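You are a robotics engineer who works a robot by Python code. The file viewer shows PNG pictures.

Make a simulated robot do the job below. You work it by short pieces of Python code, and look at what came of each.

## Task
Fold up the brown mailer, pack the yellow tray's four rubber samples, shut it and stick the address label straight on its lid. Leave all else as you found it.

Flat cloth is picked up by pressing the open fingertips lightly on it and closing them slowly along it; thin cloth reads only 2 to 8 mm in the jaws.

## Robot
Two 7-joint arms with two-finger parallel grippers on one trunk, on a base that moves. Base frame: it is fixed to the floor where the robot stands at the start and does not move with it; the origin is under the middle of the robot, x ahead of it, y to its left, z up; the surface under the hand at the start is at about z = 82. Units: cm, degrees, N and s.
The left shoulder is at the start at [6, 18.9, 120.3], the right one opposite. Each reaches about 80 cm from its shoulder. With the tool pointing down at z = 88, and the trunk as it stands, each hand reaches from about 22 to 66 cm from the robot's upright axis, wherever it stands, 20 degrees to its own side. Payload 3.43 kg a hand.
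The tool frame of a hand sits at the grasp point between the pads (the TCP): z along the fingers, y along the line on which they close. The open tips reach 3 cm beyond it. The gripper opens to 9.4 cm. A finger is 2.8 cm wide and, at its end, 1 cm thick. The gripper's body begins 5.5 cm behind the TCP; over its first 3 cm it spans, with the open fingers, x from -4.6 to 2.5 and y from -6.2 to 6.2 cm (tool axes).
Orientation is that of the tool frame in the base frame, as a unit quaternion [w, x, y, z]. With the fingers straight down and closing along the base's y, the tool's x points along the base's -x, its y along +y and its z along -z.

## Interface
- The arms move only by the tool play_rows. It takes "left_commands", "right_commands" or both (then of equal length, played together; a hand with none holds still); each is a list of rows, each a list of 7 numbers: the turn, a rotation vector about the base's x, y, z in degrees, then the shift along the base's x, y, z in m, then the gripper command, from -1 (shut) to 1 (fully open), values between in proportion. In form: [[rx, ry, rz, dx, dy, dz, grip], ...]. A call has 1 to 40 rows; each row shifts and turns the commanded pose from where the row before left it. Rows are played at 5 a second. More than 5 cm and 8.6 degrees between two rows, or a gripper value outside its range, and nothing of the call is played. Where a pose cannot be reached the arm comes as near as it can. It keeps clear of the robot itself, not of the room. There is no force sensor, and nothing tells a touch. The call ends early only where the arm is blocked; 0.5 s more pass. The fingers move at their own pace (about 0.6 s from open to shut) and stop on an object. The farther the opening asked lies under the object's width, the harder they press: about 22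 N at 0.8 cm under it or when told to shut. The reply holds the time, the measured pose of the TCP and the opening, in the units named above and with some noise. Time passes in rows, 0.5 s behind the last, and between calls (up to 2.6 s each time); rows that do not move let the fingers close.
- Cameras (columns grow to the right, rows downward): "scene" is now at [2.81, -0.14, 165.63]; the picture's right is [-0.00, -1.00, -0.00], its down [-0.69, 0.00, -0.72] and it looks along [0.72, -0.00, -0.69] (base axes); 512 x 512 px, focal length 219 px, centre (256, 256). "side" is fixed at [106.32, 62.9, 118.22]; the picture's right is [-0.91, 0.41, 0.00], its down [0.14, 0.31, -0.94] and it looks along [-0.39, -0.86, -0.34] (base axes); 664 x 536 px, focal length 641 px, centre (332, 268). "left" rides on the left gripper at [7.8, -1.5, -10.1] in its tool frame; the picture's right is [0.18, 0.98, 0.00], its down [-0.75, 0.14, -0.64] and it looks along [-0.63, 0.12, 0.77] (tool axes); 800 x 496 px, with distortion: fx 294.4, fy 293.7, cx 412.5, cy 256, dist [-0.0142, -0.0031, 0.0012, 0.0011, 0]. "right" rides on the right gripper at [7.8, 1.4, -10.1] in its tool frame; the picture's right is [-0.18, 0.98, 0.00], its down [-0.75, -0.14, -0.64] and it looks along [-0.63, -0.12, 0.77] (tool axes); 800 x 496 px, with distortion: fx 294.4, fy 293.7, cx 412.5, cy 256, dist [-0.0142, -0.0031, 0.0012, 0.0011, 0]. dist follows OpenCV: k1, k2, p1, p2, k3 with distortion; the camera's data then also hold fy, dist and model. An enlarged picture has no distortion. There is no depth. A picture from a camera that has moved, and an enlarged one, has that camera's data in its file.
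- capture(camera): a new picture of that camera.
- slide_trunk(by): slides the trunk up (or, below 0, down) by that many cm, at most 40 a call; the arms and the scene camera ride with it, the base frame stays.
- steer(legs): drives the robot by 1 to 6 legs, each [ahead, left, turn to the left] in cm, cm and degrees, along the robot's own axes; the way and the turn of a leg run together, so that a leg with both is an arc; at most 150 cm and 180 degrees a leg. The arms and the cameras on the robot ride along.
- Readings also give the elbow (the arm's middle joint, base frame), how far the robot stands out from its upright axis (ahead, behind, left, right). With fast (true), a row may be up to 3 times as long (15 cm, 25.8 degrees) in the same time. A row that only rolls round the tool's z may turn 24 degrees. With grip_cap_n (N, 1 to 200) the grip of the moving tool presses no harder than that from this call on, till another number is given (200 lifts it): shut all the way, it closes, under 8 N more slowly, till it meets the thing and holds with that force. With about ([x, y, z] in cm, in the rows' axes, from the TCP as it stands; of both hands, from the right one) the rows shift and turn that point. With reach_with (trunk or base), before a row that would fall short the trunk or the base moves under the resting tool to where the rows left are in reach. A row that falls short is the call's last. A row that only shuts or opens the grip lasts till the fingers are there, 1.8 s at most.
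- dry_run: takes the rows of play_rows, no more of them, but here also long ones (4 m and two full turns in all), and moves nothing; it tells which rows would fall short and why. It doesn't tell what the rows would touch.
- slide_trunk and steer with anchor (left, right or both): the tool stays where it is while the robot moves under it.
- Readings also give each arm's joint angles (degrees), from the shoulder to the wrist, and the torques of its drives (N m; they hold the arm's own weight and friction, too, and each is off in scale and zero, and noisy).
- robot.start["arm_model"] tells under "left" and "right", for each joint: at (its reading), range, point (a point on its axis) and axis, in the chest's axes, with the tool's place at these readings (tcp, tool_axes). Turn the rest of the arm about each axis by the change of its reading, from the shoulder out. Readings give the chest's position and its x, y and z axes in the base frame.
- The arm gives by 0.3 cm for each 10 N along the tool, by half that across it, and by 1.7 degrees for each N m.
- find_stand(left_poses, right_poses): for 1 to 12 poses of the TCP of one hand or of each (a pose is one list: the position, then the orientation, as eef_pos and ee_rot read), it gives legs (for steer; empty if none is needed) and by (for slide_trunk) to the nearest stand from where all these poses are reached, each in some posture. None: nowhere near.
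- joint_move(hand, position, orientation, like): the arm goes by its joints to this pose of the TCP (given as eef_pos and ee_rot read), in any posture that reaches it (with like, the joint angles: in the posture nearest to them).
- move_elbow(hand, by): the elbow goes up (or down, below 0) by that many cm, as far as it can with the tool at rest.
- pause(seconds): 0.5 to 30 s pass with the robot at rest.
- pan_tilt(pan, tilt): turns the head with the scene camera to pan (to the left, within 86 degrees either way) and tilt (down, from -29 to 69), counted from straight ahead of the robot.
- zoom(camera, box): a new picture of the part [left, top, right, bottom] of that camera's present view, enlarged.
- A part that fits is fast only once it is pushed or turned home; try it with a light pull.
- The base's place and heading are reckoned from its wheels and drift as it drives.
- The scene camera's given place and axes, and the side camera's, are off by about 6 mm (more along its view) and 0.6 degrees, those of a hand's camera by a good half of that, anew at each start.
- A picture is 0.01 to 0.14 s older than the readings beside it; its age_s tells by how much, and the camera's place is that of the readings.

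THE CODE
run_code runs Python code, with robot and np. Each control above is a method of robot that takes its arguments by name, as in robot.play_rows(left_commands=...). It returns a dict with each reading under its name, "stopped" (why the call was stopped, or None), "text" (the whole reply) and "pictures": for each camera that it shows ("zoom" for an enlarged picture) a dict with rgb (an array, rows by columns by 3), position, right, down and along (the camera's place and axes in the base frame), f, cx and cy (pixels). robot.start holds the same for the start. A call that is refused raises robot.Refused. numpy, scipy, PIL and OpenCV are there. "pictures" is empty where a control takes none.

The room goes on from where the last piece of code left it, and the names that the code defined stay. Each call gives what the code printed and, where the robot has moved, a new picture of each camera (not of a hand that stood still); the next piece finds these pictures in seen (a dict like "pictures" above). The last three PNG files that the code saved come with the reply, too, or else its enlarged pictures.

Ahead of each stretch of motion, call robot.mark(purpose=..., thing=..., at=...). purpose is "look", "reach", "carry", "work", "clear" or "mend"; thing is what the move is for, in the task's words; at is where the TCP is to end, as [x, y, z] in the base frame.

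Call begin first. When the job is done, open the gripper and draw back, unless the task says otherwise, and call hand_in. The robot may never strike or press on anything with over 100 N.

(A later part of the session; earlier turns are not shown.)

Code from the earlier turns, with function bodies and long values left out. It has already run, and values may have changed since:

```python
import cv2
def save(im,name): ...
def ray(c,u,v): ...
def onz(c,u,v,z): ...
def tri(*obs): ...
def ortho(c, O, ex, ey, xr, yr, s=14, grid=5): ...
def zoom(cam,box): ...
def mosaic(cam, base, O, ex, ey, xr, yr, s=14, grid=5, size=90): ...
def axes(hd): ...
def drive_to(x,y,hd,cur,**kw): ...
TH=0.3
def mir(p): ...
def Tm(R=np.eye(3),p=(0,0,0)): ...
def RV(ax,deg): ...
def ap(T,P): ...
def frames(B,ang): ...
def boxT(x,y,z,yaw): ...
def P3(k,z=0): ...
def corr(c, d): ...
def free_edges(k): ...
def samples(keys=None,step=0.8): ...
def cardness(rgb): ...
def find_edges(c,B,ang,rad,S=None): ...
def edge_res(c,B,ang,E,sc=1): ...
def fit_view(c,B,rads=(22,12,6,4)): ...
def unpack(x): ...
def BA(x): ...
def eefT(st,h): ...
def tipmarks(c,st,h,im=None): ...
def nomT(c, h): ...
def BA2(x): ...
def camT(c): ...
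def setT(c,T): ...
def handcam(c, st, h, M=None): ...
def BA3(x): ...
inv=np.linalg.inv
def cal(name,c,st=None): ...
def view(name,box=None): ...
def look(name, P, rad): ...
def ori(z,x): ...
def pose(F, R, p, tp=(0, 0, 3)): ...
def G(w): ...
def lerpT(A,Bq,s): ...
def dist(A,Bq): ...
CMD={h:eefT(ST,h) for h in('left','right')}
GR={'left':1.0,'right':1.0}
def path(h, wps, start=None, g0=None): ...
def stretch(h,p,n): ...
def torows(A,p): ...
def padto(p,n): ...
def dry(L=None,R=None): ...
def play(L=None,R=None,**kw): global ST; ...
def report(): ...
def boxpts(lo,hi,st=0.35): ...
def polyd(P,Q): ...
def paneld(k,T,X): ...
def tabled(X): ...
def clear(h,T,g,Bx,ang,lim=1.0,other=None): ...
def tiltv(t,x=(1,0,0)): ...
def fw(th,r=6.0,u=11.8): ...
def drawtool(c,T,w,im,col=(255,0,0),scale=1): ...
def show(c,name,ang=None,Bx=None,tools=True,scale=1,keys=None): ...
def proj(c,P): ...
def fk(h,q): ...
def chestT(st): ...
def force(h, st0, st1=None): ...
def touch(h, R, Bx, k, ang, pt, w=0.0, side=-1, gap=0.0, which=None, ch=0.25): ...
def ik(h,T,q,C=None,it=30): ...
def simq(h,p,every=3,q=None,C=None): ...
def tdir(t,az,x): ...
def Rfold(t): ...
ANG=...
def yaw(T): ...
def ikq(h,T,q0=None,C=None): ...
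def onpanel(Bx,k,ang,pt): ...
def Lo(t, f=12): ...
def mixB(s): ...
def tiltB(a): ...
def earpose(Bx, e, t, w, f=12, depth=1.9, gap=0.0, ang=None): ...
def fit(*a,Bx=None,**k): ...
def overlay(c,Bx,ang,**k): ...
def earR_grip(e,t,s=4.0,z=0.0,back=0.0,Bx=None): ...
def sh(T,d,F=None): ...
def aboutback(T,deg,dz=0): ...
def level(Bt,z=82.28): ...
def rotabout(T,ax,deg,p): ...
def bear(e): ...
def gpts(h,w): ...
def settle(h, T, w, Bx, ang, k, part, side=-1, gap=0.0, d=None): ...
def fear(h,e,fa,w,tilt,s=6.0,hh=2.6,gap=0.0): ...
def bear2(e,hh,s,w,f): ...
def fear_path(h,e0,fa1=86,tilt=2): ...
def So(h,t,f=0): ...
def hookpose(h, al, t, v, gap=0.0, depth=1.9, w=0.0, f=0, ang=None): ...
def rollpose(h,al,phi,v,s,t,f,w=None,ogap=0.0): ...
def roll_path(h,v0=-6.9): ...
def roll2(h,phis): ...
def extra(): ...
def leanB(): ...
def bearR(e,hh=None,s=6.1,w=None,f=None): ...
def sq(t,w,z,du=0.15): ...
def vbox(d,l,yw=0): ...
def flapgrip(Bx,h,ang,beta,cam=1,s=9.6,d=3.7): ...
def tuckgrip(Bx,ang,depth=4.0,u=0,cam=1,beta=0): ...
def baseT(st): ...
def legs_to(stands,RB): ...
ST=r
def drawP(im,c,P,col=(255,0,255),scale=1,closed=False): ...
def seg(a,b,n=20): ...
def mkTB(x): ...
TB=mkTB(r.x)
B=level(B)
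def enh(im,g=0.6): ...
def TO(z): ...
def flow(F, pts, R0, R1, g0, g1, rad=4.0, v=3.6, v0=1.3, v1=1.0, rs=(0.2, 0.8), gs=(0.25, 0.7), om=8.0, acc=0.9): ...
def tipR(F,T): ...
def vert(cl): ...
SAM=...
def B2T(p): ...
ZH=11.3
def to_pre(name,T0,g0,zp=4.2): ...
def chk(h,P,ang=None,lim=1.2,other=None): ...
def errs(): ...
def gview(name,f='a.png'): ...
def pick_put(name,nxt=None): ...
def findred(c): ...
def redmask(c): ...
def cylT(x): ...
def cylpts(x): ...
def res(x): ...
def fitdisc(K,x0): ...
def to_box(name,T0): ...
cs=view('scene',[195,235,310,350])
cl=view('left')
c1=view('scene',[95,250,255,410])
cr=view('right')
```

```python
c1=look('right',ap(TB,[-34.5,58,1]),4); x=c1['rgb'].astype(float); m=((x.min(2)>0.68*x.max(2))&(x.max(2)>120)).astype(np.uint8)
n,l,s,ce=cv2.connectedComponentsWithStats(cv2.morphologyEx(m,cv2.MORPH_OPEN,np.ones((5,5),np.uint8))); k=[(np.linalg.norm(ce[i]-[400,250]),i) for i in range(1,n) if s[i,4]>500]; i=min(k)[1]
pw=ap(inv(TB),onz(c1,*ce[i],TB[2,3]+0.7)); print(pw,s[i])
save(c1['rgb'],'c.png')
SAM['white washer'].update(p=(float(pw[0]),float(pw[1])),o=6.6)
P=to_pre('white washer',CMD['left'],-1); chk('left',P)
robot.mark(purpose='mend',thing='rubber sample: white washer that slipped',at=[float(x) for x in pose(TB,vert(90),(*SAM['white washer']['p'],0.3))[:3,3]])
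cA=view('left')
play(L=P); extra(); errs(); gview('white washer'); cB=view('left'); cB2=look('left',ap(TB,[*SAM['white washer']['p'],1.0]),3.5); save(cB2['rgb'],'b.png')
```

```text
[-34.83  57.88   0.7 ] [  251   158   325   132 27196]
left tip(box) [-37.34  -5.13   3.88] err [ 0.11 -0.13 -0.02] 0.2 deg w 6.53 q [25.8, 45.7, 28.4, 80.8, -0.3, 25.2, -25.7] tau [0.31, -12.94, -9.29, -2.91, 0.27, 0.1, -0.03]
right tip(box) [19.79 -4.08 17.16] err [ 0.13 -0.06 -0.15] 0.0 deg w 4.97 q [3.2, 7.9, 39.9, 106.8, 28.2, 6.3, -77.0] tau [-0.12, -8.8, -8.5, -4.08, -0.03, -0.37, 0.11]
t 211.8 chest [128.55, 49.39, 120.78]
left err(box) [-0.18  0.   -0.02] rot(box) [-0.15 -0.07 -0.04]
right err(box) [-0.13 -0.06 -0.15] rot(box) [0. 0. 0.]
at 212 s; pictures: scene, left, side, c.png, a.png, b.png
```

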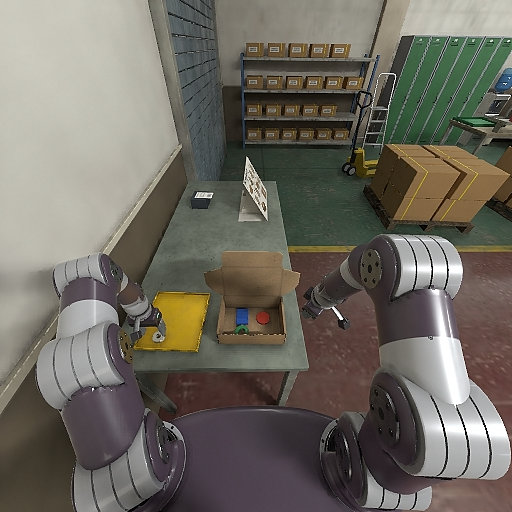

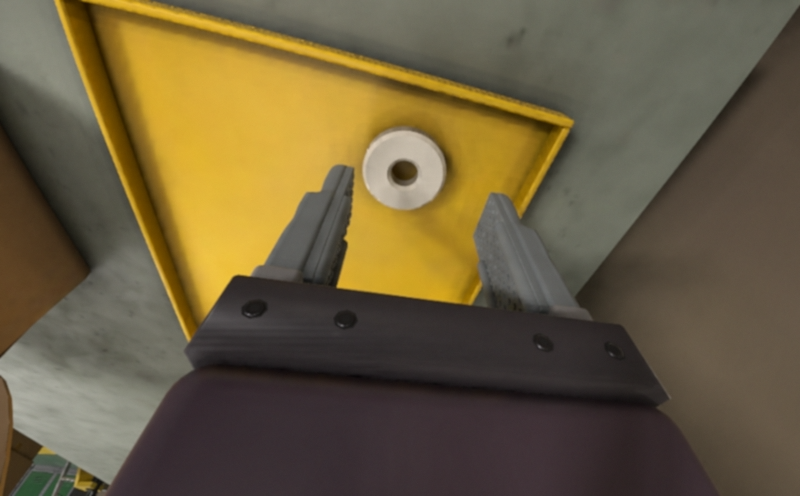

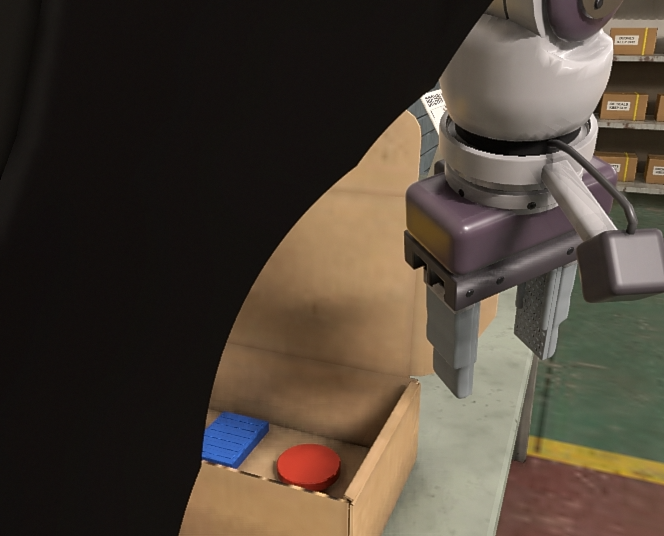

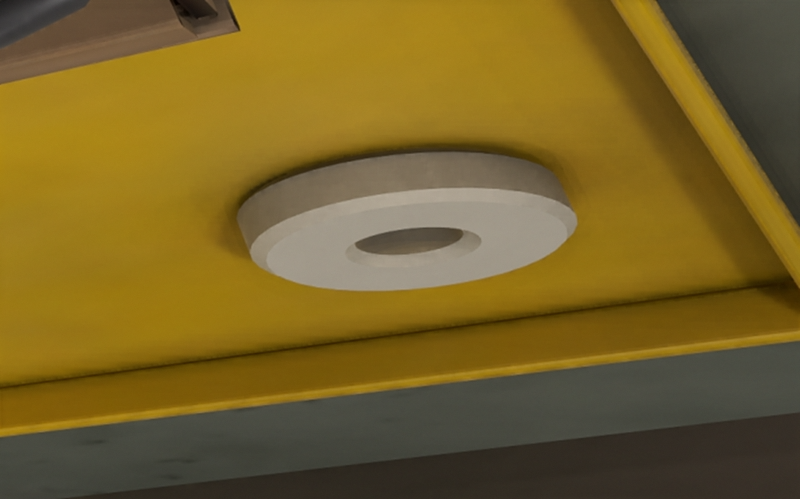

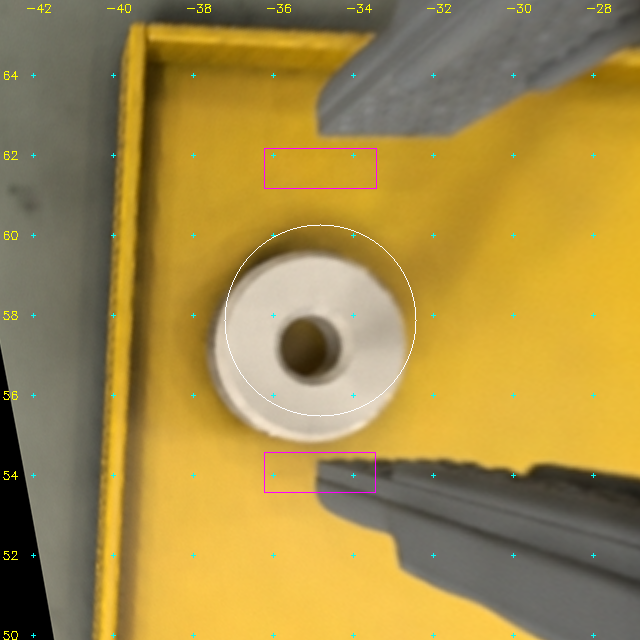

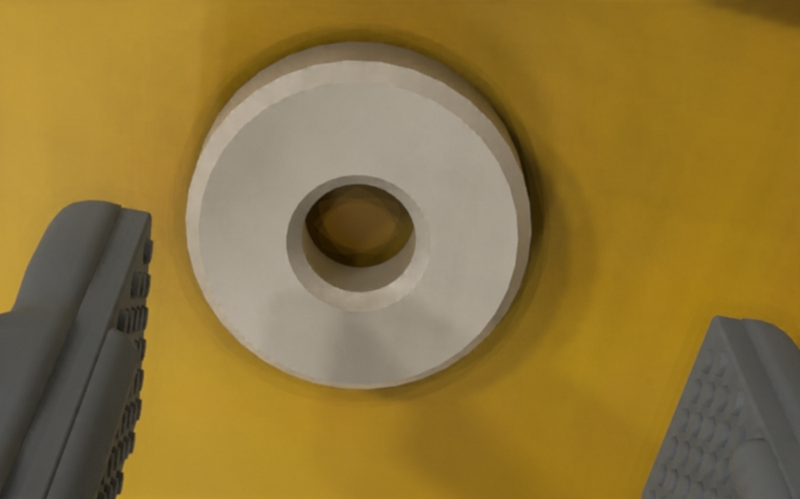

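```python
pw=ap(inv(TB),onz(cB2,358.5,243,TB[2,3]+1.15)); print(pw, tri((cB2,358.5,243),(c1,414,247))[0]-TB[:3,3],tri((cB2,358.5,243),(c1,414,247))[1])
SAM['white washer']['p']=(float(pw[0]),float(pw[1]))
R=vert(90); p0,_=tipR(TB,CMD['left']); pg=np.array([pw[0],pw[1]-0.1,0.12])
P=flow(TB,[p0,(pg[0],pg[1],2.0),pg],R,R,GR['left'],G(6.2),rad=0.8,v0=1.2,v1=0.25,acc=0.5); P.append(P[-1])
S0=ST
robot.mark(purpose='reach',thing='rubber sample: white washer',at=[float(x) for x in P[-1][0][:3,3]])
play(L=P); extra(); errs(); print('force',force('left',S0),'tip TB',tipR(TB,eefT(ST,'left'))[0])
cC=look('left',ap(TB,[pw[0],pw[1],1.0]),3.5); save(cC['rgb'],'b.png')
```

```text
[-34.95  57.23   1.15] [ 64.04 -19.85   1.33] [0.08, 0.08]
left tip(box) [-36.51  -5.22   0.06] err [ 0.05 -0.08  0.24] 0.1 deg w 6.17 q [24.9, 51.4, 29.4, 77.5, 0.0, 21.7, -25.1] tau [0.16, -11.14, -7.77, -1.99, 0.31, 0.27, 0.04]
right tip(box) [19.92 -4.24 17.23] err [ 0.17  0.14 -0.08] 0.0 deg w 4.97 q [3.2, 8.0, 39.9, 106.7, 28.2, 6.3, -77.0] tau [-0.04, -8.69, -8.5, -4.35, -0.08, -0.39, 0.13]
t 213.1 chest [128.65, 49.42, 120.78]
left err(box) [-0.1   0.02  0.24] rot(box) [-0.04 -0.11 -0.04]
right err(box) [-0.01 -0.22 -0.08] rot(box) [0. 0. 0.]
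force [ 0.67 -0.56 -3.71] tip TB [-34.93  57.22   0.36]
at 213 s; pictures: scene, left, side, b.png
```

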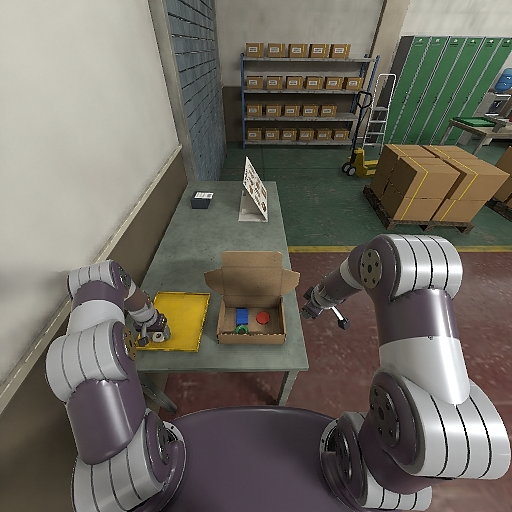

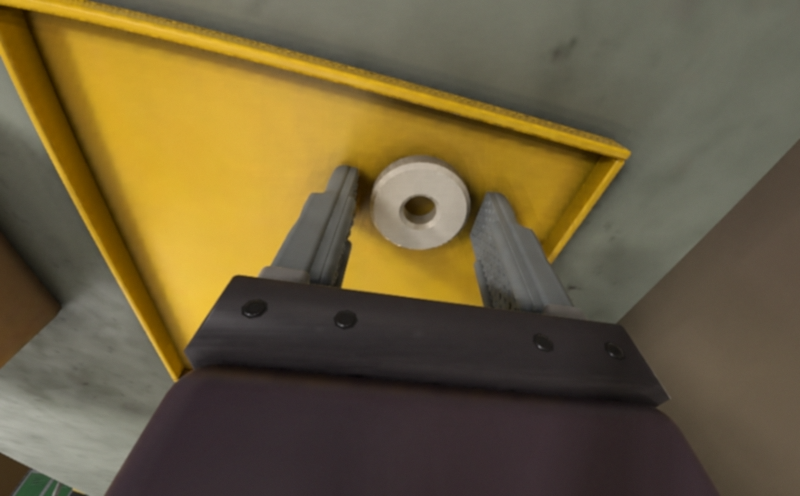

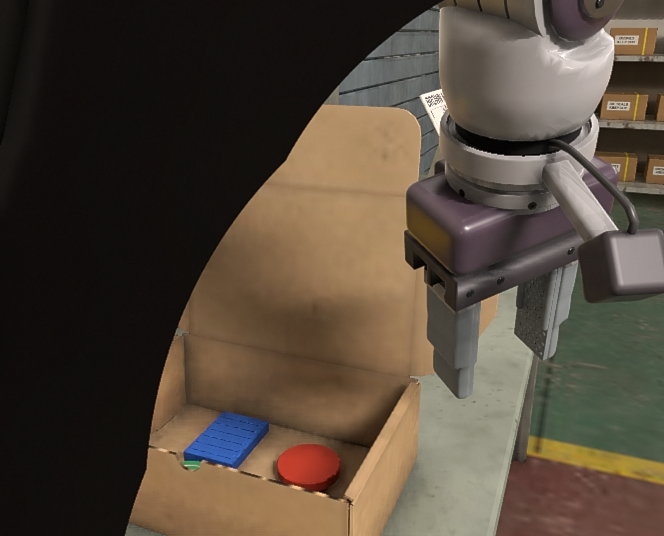

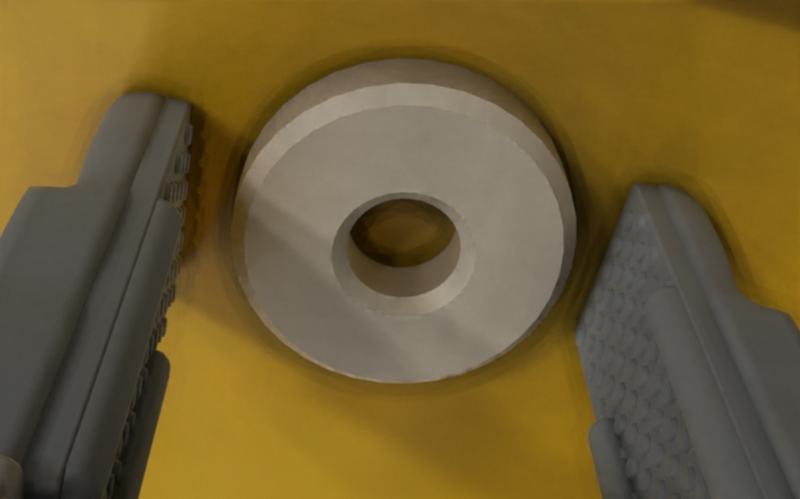

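```python
p,_=tri((cB2,358.5,243),(cC,403,254)); print('washer top in tool',ap(inv(eefT(ST,'left')),p))
x0,y0=pg[0],pg[1]; R=vert(90); xr=-37.8
def L_(x,z,w): return (pose(TB,R,(x,y0,z)),G(w) if w else -1)
P=[L_(x0+0.35,0.55,5.7),L_(x0+0.35,0.36,5.0),L_(x0+0.35,0.36,0),L_(x0+0.25,1.3,0),L_(x0-0.6,2.15,0),L_(x0-1.9,2.25,0),L_(xr,2.05,0),L_(xr,1.45,0),L_(xr,1.1,0),L_(xr,1.1,5.6),L_(xr,0.7,5.6),L_(xr,0.45,5.2),L_(xr,0.45,0)]
robot.mark(purpose='mend',thing='rubber sample: white washer, prop it on the rim for a deeper grip',at=[float(x) for x in P[-1][0][:3,3]])
play(L=P,grip_cap_n=6); extra(); errs()
c=look('left',ap(TB,[xr,y0,1.3]),3.5); save(c['rgb'],'a.png'); save(look('right',ap(TB,[xr,y0,1.3]),4)['rgb'],'b.png')
```

```text
washer top in tool [-0.1   0.04  2.49]
left tip(box) [-36.57  -7.99   0.19] err [ 0.03 -0.19  0.04] 0.3 deg w 4.59 q [26.8, 47.3, 32.7, 82.8, 0.6, 17.2, -27.5] tau [0.75, -13.04, -9.1, -2.68, 0.41, 0.13, -0.12]
right tip(box) [19.79 -4.02 17.04] err [ 0.09 -0.1  -0.27] 0.0 deg w 4.97 q [3.2, 8.0, 39.8, 106.8, 28.2, 6.3, -77.0] tau [-0.01, -9.79, -8.36, -4.07, 0.0, -0.39, 0.09]
t 217.4 chest [128.63, 49.28, 120.69]
left err(box) [-0.16  0.1   0.04] rot(box) [ 0.03 -0.25 -0.15]
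right err(box) [-0.13 -0.   -0.27] rot(box) [0. 0. 0.]
at 217 s; pictures: scene, left, side, a.png, b.png
```

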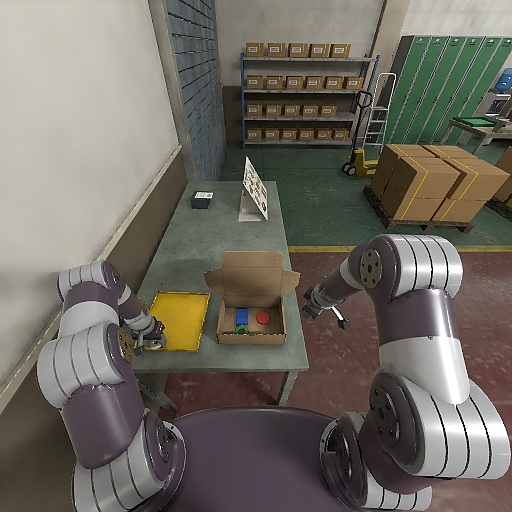

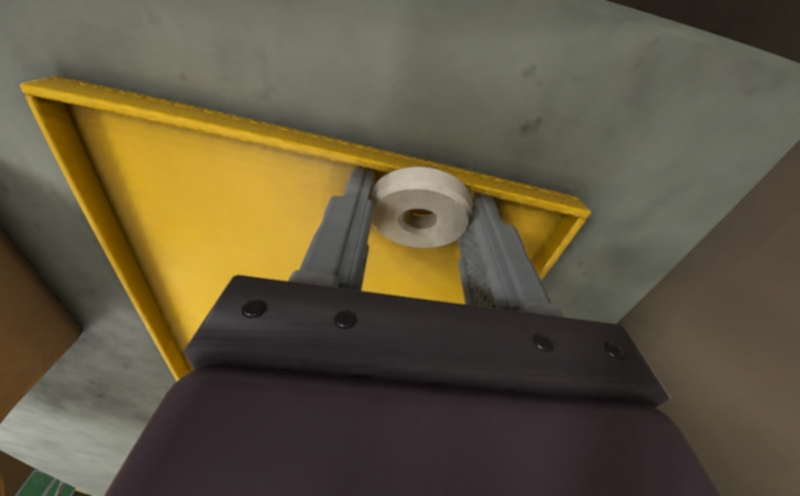

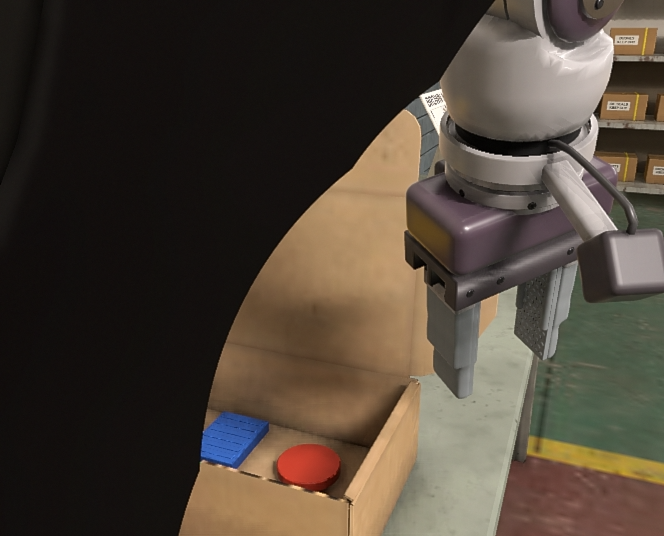

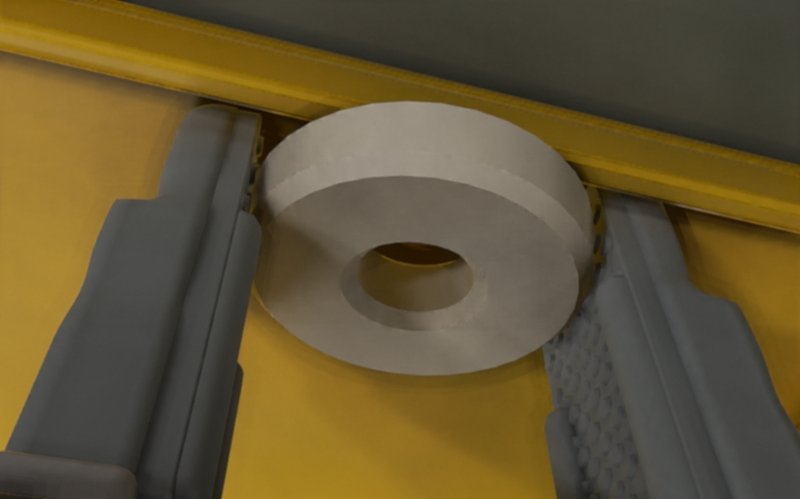

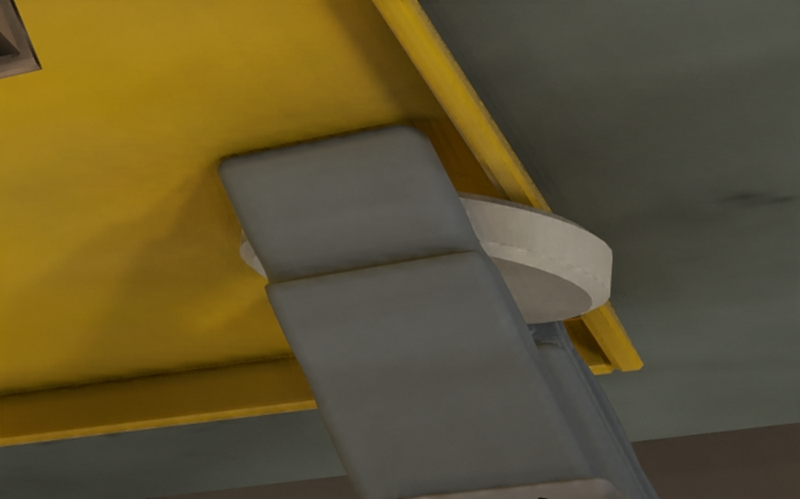

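```python
p0,R0=tipR(TB,CMD['left']); q=B2T([4.3,-2.3,0.33])
P=flow(TB,[p0,(p0[0]+0.3,p0[1],6.5),(q[0]-0.8,39,ZH),(q[0],q[1],ZH),q],R0,(inv(TB)@B)[:3,:3]@So('left',0),-1,-1,rad=3.5,v=3.4,v1=0.6)
chk('left',[(t,G(4.6)) for t,_ in P],lim=1.0)
robot.mark(purpose='carry',thing='rubber sample: white washer',at=[float(x) for x in P[-1][0][:3,3]])
play(L=P); extra(); errs()
save(view('left',[300,120,540,269])['rgb'],'a.png')
```

```text
19 [ 4.3  -2.3   0.33] ['f+/table 0.63', 'f+/base 0.33', 'f-/table 0.63', 'f-/base 0.33']
left tip(box) [ 4.3  -2.07  0.3 ] err [-0.18 -0.15 -0.03] 0.2 deg w 4.59 q [-29.6, 59.3, 23.4, 65.6, -0.4, 31.7, 29.9] tau [1.17, -15.56, -10.02, -3.5, 0.36, 0.1, -0.07]
right tip(box) [19.94 -3.97 17.07] err [-0.05 -0.02 -0.24] 0.2 deg w 4.97 q [3.2, 7.9, 39.9, 106.8, 28.2, 6.3, -77.0] tau [-0.05, -8.77, -8.49, -4.14, -0.01, -0.39, 0.13]
t 221.9 chest [128.44, 49.51, 120.8]
left err(box) [ 0.01  0.24 -0.03] rot(box) [-0.07  0.15 -0.18]
right err(box) [ 0.02  0.05 -0.24] rot(box) [-0.12  0.11  0.02]
at 222 s; pictures: scene, left, side, a.png
```

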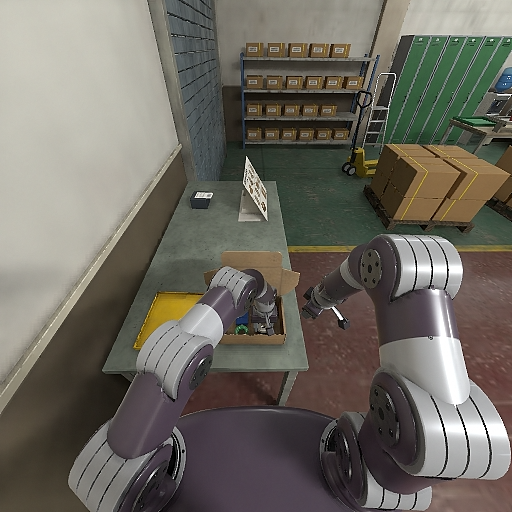

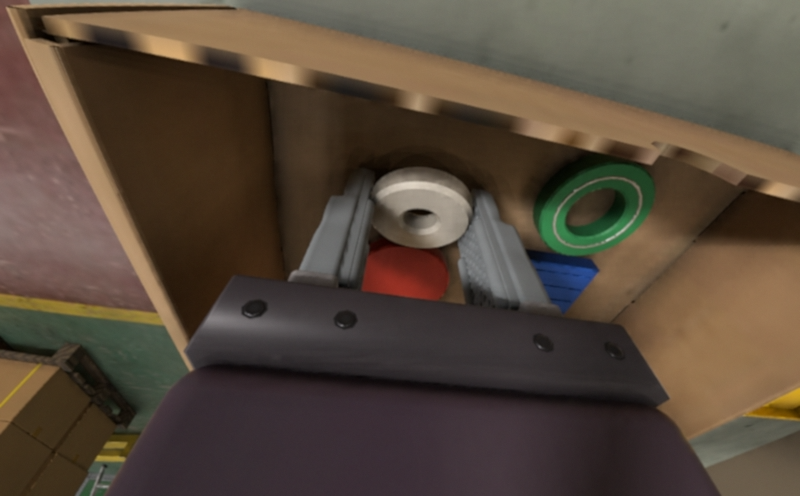

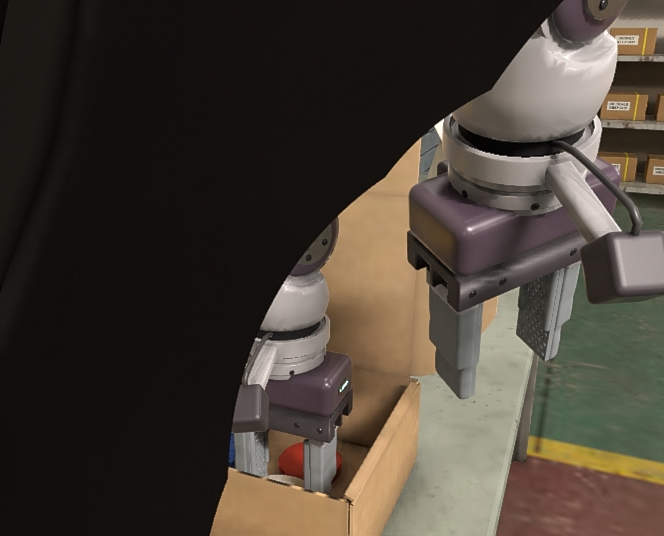

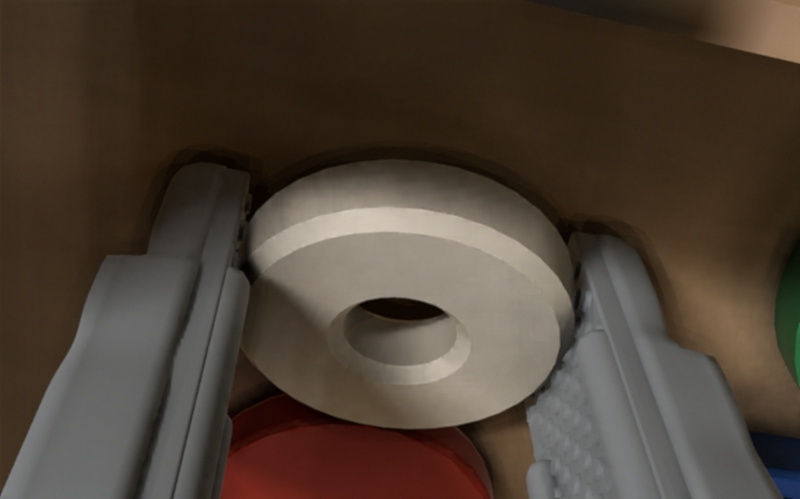

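```python
c1=look('left',ap(B,[11.6,0,0.1]),5.5)
im=ortho(c1,ap(B,[11.6,0,-0.28]),B[:3,1],B[:3,2],(-7,7),(-1.5,1.5),s=90,grid=0); save(enh(im,0.8),'a.png')
cr=view('right'); cd=view('side'); 
A0={**ANG,'back':84.5,'front':84}
def tuckfork(psi,tau,ell,u=6.5,ang=None,gap=0.0,down=0.0,beta=0):
    # jaws round the tuck flap: tool at tau to the lid, flap at psi, its free edge ell from the tips
    a={**(ang or A0),'tuck':psi}; F=frames(B,a); dl=np.radians(tau-psi)
    Rw=frames(B,{**a,'tuck':tau})['tuck'][:3,:3]@ori((-np.sin(np.radians(beta)),-np.cos(np.radians(beta)),0),(1,0,0))
    n=Rw[:,1]*np.sign(Rw[:,1]@F['tuck'][:3,2]); E=ap(F['tuck'],[u,39.27,-TH]); z=Rw[:,2]
    w=max(ell*np.tan(dl)+TH/np.cos(dl)+0.2,0.7)+2*gap
    up=E-n*(0.2+gap)+z*ell
    return Tm(Rw,up+n*w/2-z*3-[0,0,down]),w,a
def flapgrip(h,fl,lid=0,back=84.5,beta=35,s=10.0,d=3.6,off=0.0,tuck=52):
    sg=-1 if h=='left' else 1; a={**A0,'back':back,'lid':lid,'tuck':tuck,'dustL':fl,'dustR':fl}
    F=frames(B,a)['dustL' if sg<0 else 'dustR']; b=np.radians(beta)
    T=pose(F,ori((-sg*np.sin(b),-np.cos(b),0),(sg,0,0)),(sg*(11.52+d),16.04+s,-TH/2))
    return T@Tm(np.eye(3),(0,0,-off)),a
C=chestT(ST)
for dz in(8,14):
    Cz=Tm(np.eye(3),(0,0,dz))@C; print('dz',dz)
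    q=[-10,33,25,100,0,-20,-80]
    for psi,tau in((0,44),(30,50),(55,55),(75,75),(95,95),(60,60)):
        T,w,a=tuckfork(psi,tau,4.6); q,e=ik('right',T,q,Cz,it=80); print('  tuck',psi,ap(inv(B)@T,[0,0,3]),'%.1f'%w,q.round(0),round(e,2),clear('right',T,G(w),B,a,0.6) if dz==8 else '')
    T1,_=flapgrip('right',0,off=6)
    for s in np.linspace(0,1,12): q,e=ik('right',lerpT(T,T1,s),q,Cz,it=40)
    print('  pre',q.round(0),round(e,2))
    prev=None
    for fl,ld,bk in((0,0,84.5),(12,0,84.5),(25,0,84.5),(37,0,84.5),(50,0,84.5),(62,0,84.5),(75,0,84.5),(85,0,84.5),(96,0,84.5),(96,10,89.5),(96,25,89.5),(96,46,89.5)):
        T,a=flapgrip('right',fl,ld,bk); q,e=ik('right',T,q,Cz,it=80); print('  flap',fl,ld,ap(inv(B)@T,[0,0,3]),q.round(0),round(e,2),[r for r in clear('right',T,G(0.7),B,a,1.5) if 'dustR' not in r] if dz==8 else '')
```

```text
dz 8
  tuck 0 [ 6.5  12.33 25.76] 5.1 [ -17.   51.   -8.  105.   59.  -12. -135.] 0.01 ['f+/lid 0.43', 'f+/tuck -0.00', 'f-/tuck 0.03']
  tuck 30 [ 6.5  10.15 26.35] 2.2 [ -19.   44.    2.  110.   35.  -23. -109.] 0.0 ['f+/tuck -0.00', 'f-/tuck 0.02']
  tuck 55 [ 6.5   8.41 25.32] 0.7 [-20.  43.   7. 114.  27. -35. -99.] 0.0 ['f+/tuck -0.00', 'f-/tuck 0.00']
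  tuck 75 [ 6.5   7.94 24.52] 0.7 [-23.  49.  18. 112.  23. -69. -90.] 0.0 ['f+/tuck 0.00', 'f-/tuck -0.00']
  tuck 95 [ 6.5   7.77 23.61] 0.7 [-25.  62.  26.  99.  25. -96. -87.] 0.0 ['f+/tuck -0.00', 'f-/tuck 0.00']
  tuck 60 [ 6.5   8.27 25.13] 0.7 [-21.  45.   8. 116.  25. -44. -96.] 0.0 ['f+/tuck 0.00', 'f-/tuck -0.00']
  pre [  13.   84.  -20.   55. -146.  -77.   66.] 0.0
  flap 0 0 [15.12  9.87 17.65] [  10.   86.  -18.   58. -144.  -70.   64.] 0.02 []
  flap 12 0 [15.04  9.13 17.72] [  10.   76.  -14.   74. -137.  -56.   65.] 0.0 []
  flap 25 0 [14.78  8.35 17.8 ] [   9.   68.  -10.   87. -128.  -43.   65.] 0.0 []
  flap 37 0 [14.39  7.71 17.86] [   8.   63.   -8.   96. -115.  -33.   63.] 0.01 []
  flap 50 0 [13.83  7.12 17.92] [  5.  58.  -5. 104. -95. -23.  56.] 0.0 []
  flap 62 0 [13.21  6.7  17.96] [  1.  53.   1. 107. -68. -17.  43.] 0.02 ['body/tuck 1.28']
  flap 75 0 [12.45  6.41 17.98] [ -5.  43.  18. 100. -33. -12.  24.] 0.01 ['body/tuck 0.24']
  flap 85 0 [11.83  6.3  18.  ] [ -9.  32.  39.  86.  13.  -7. -10.] 0.01 ['body/tuck -0.11']
  flap 96 0 [11.14  6.3  17.99] [-14.  46.  14. 101.  50. -13. -32.] 0.01 ['body/tuck -0.10']
  flap 96 10 [11.14  3.04 17.  ] [-17.  34.  41.  99.  25. -40.  -2.] 0.0 ['body/tuck -0.10']
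  flap 96 25 [11.14  0.82 15.35] [-21.  39.  55.  94.  24. -66.   6.] 0.0 ['body/tuck -0.10']
  flap 96 46 [11.14 -1.42 12.19] [-26.  58.  67.  70.  30. -93.  12.] 0.0 ['body/tuck -0.10']
dz 14
  tuck 0 [ 6.5  12.33 25.76] 5.1 [ -17.   51.   10.   93.   42.  -16. -117.] 0.0 
  tuck 30 [ 6.5  10.15 26.35] 2.2 [ -19.   44.   21.   96.   30.  -27. -103.] 0.01 
  tuck 55 [ 6.5   8.41 25.32] 0.7 [-20.  43.  27.  98.  25. -39. -97.] 0.02 
  tuck 75 [ 6.5   7.94 24.52] 0.7 [-23.  50.  39.  91.  23. -69. -90.] 0.0 
  tuck 95 [ 6.5   7.77 23.61] 0.7 [-24.  64.  44.  75.  24. -93. -89.] 0.01 
  tuck 60 [ 6.5   8.27 25.13] 0.7 [-21.  43.  31.  97.  24. -47. -94.] 0.0 
  pre [  13.   93.  -20.   49. -146.  -75.   64.] 0.01
  flap 0 0 [15.12  9.87 17.65] [  10.   97.  -18.   48. -144.  -69.   64.] 0.0 
  flap 12 0 [15.04  9.13 17.72] [  10.   85.  -13.   68. -136.  -54.   63.] 0.0 
  flap 25 0 [14.78  8.35 17.8 ] [   9.   77.   -9.   81. -124.  -41.   60.] 0.0 
  flap 37 0 [14.39  7.71 17.86] [   8.   71.   -6.   91. -108.  -31.   55.] 0.0 
  flap 50 0 [13.83  7.12 17.92] [  5.  66.  -1.  97. -84. -24.  44.] 0.0 
  flap 62 0 [13.21  6.7  17.96] [  1.  60.   7.  99. -55. -20.  29.] 0.0 
  flap 75 0 [12.45  6.41 17.98] [ -5.  52.  20.  94. -23. -17.  14.] 0.0 
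  flap 85 0 [11.83  6.3  18.  ] [ -9.  49.  26.  91.   6. -15.  -2.] 0.0 
  flap 96 0 [11.14  6.3  17.99] [-14.  53.  19.  93.  38. -17. -19.] 0.0 
  flap 96 10 [11.14  3.04 17.  ] [-17.  47.  40.  93.  22. -44.   1.] 0.0 
  flap 96 25 [11.14  0.82 15.35] [-21.  54.  51.  86.  23. -69.   8.] 0.0 
  flap 96 46 [11.14 -1.42 12.19] [-26.  75.  58.  62.  30. -94.  12.] 0.0
at 222 s; pictures: a.png
```

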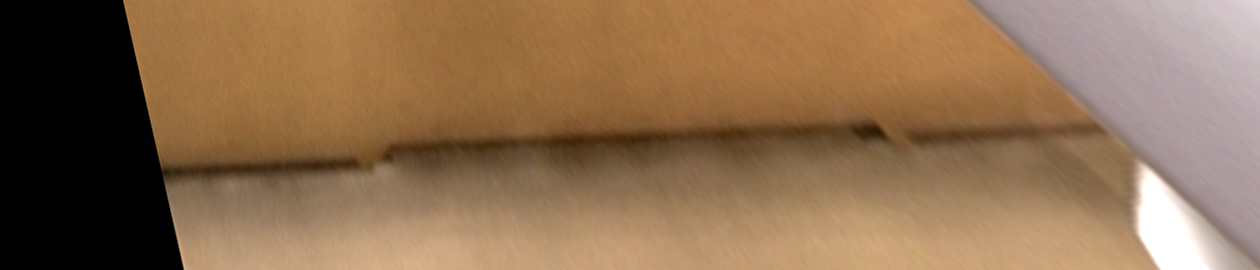

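```python
P=[(sh(CMD['left'],(0,0,-0.1)),G(5.0)),(sh(CMD['left'],(0,0,-0.1)),G(6.0))]
robot.mark(purpose='clear',thing='rubber sample: white washer',at=[float(x) for x in CMD['left'][:3,3]+[0,0,14]])
play(L=P,grip_cap_n=200); extra()
def trunk(by,**kw):
    global ST
    z0=ST['chest position'][2]; ST=robot.slide_trunk(by=by,**kw)
    if ST['stopped']: print('STOPPED',ST['text'])
    for h in CMD: CMD[h]=eefT(ST,h)
    report()
trunk(13.5); extra()
cs=view('scene',[200,255,305,360]); cl=view('left'); cr=view('right'); cd=view('side')
show(cs,'a.png',scale=2); show(cl,'b.png'); show(cr,'c.png')
```

```text
left tip(box) [ 4.2  -2.22  0.07] err [-0.   -0.13 -0.16] 0.3 deg w 6.02 q [-29.5, 59.4, 23.5, 65.6, -0.4, 31.6, 29.8] tau [0.54, -15.7, -10.15, -3.49, 0.41, 0.09, -0.04]
right tip(box) [19.94 -3.98 17.07] err [-0.05 -0.01 -0.24] 0.2 deg w 4.97 q [3.2, 7.9, 39.9, 106.8, 28.2, 6.3, -77.0] tau [-0.3, -9.19, -8.19, -4.21, 0.02, -0.4, 0.09]
t 223.0 chest [128.44, 49.51, 120.8]
left tip(box) [ 4.21 -2.27 13.53] err [0. 0. 0.] 0.0 deg w 6.02 q [-29.5, 61.1, 17.4, 70.8, -0.4, 30.8, 29.8] tau [0.31, -15.78, -9.75, -3.25, 0.38, 0.12, -0.02]
right tip(box) [19.95 -4.16 30.66] err [0. 0. 0.] 0.0 deg w 4.97 q [3.1, 11.3, 32.6, 111.6, 31.9, 5.6, -80.7] tau [0.2, -10.01, -8.37, -3.99, -0.05, -0.29, 0.14]
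t 225.1 chest [128.36, 49.33, 133.63]
at 225 s; pictures: scene, right, left, side, a.png, b.png, c.png
```

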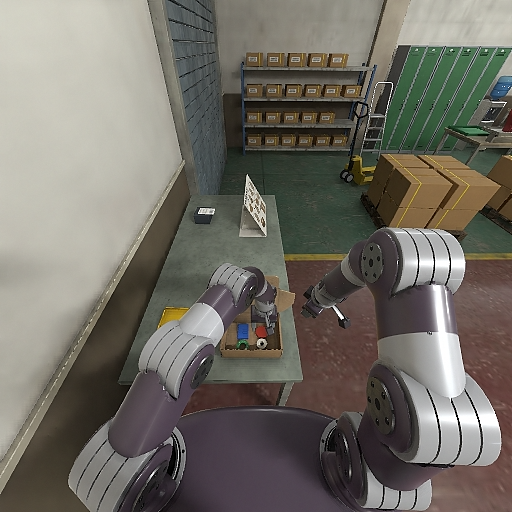

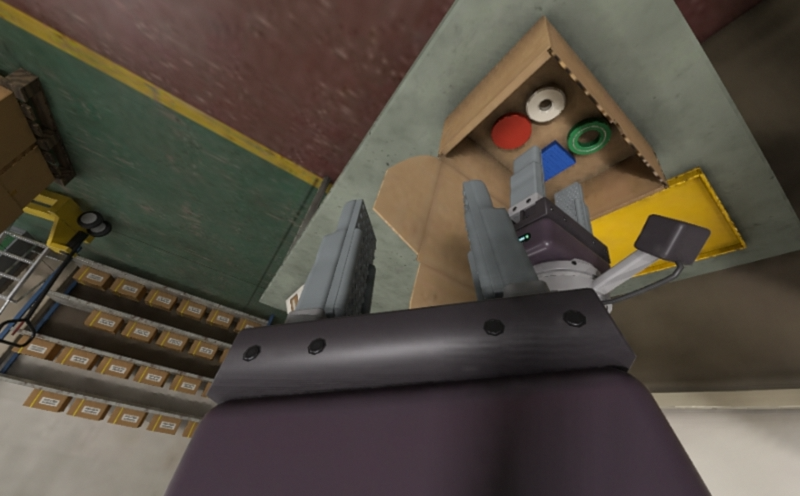

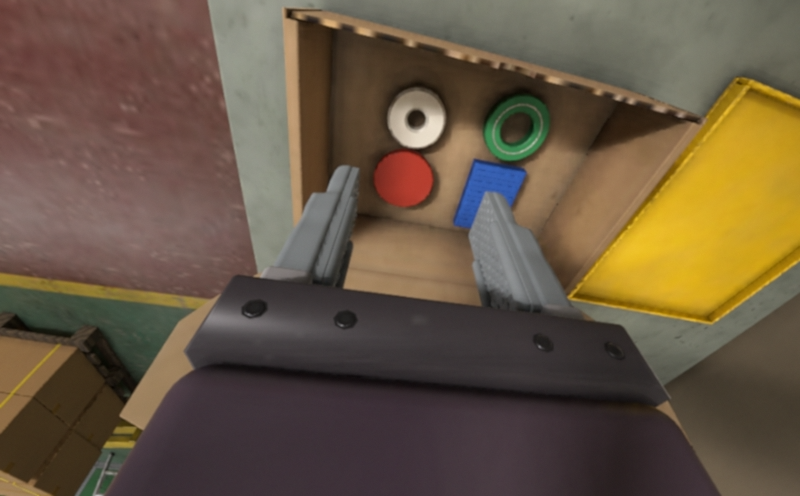

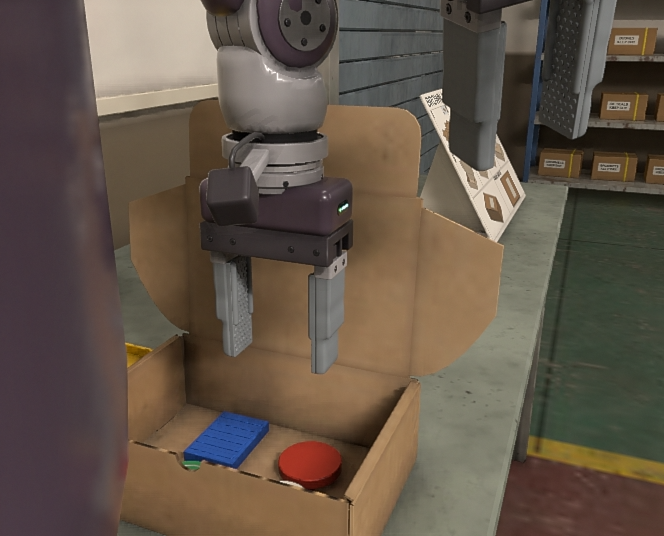

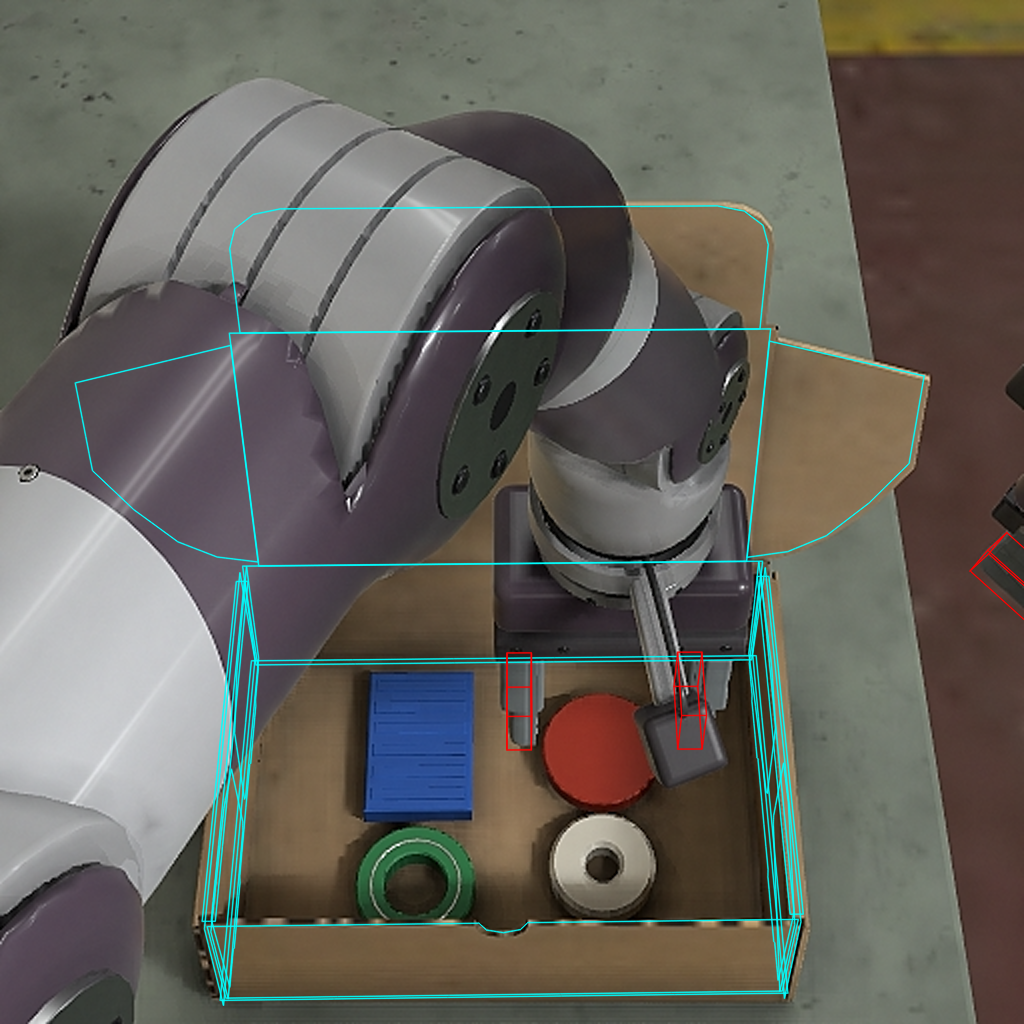

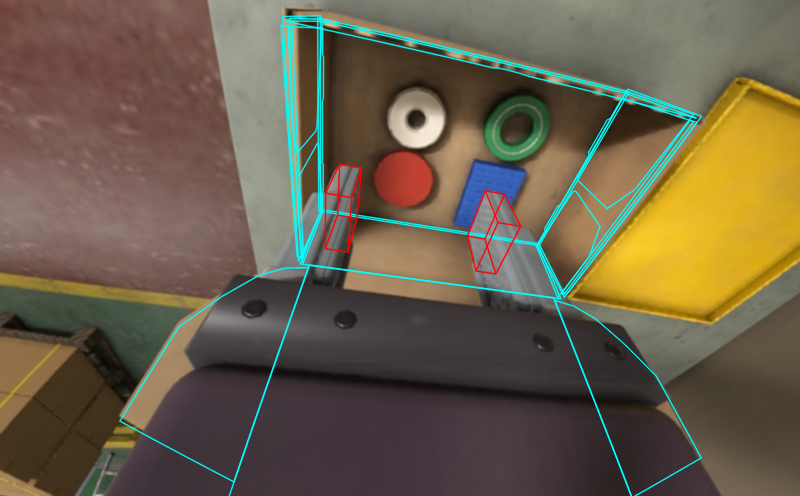

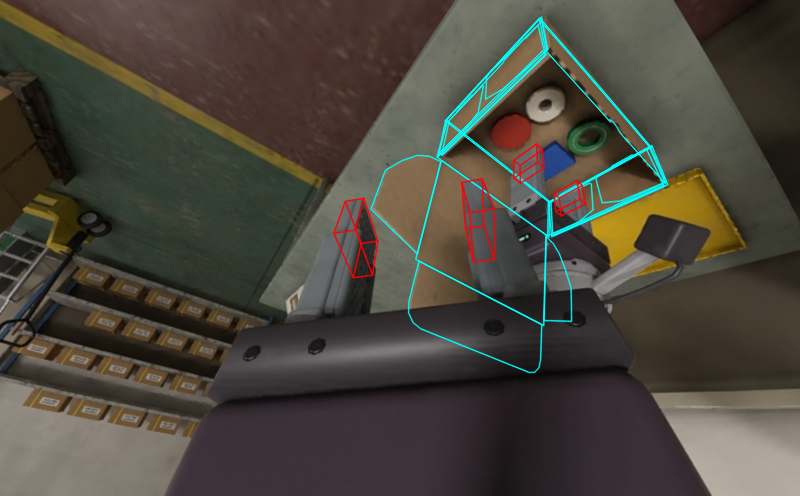

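```python
EK=['lid','tuck','dustR','dustL','front','sideL','sideR','back']
cr2=look('right',ap(B,[4,2,8]),22); cl2=look('left',ap(B,[0,-2,5]),15)
for nm,cams in(('scene',[cs]),('right',[cr2]),('left',[cl]),('side',[cd]),('all',[cs,cr2,cl])):
    print(nm,end=' '); Bq,aq=fit(cams,keys=['back','front'],dof='xyr',ekeys=EK,rads=(10,5,3),ang={**ANG,'front':84})
show(cd,'a.png',Bx=Bq,ang=aq); show(cr2,'b.png',Bx=Bq,ang=aq); show(cl2,'c.png',Bx=Bq,ang=aq)
```

```text
scene fit xyr [ 0.21 -0.02 -0.42] {'back': 84.4, 'front': 90.1} [(25, 0.41)] pts 
right fit xyr [-0.27 -0.08 -1.22] {'back': 82.9, 'front': 84.0} [(18, 0.22)] pts 
left fit xyr [-0.36 -0.1  -0.99] {'back': 85.3, 'front': 84.0} [(13, 0.39)] pts 
side fit xyr [-0.09  0.37 -0.63] {'back': 85.6, 'front': 84.0} [(23, 0.23)] pts 
all fit xyr [ 0.01 -0.11 -1.01] {'back': 83.4, 'front': 89.4} [(24, 0.84), (19, 1.24), (15, 0.36)] pts
at 225 s; pictures: a.png, b.png, c.png
```

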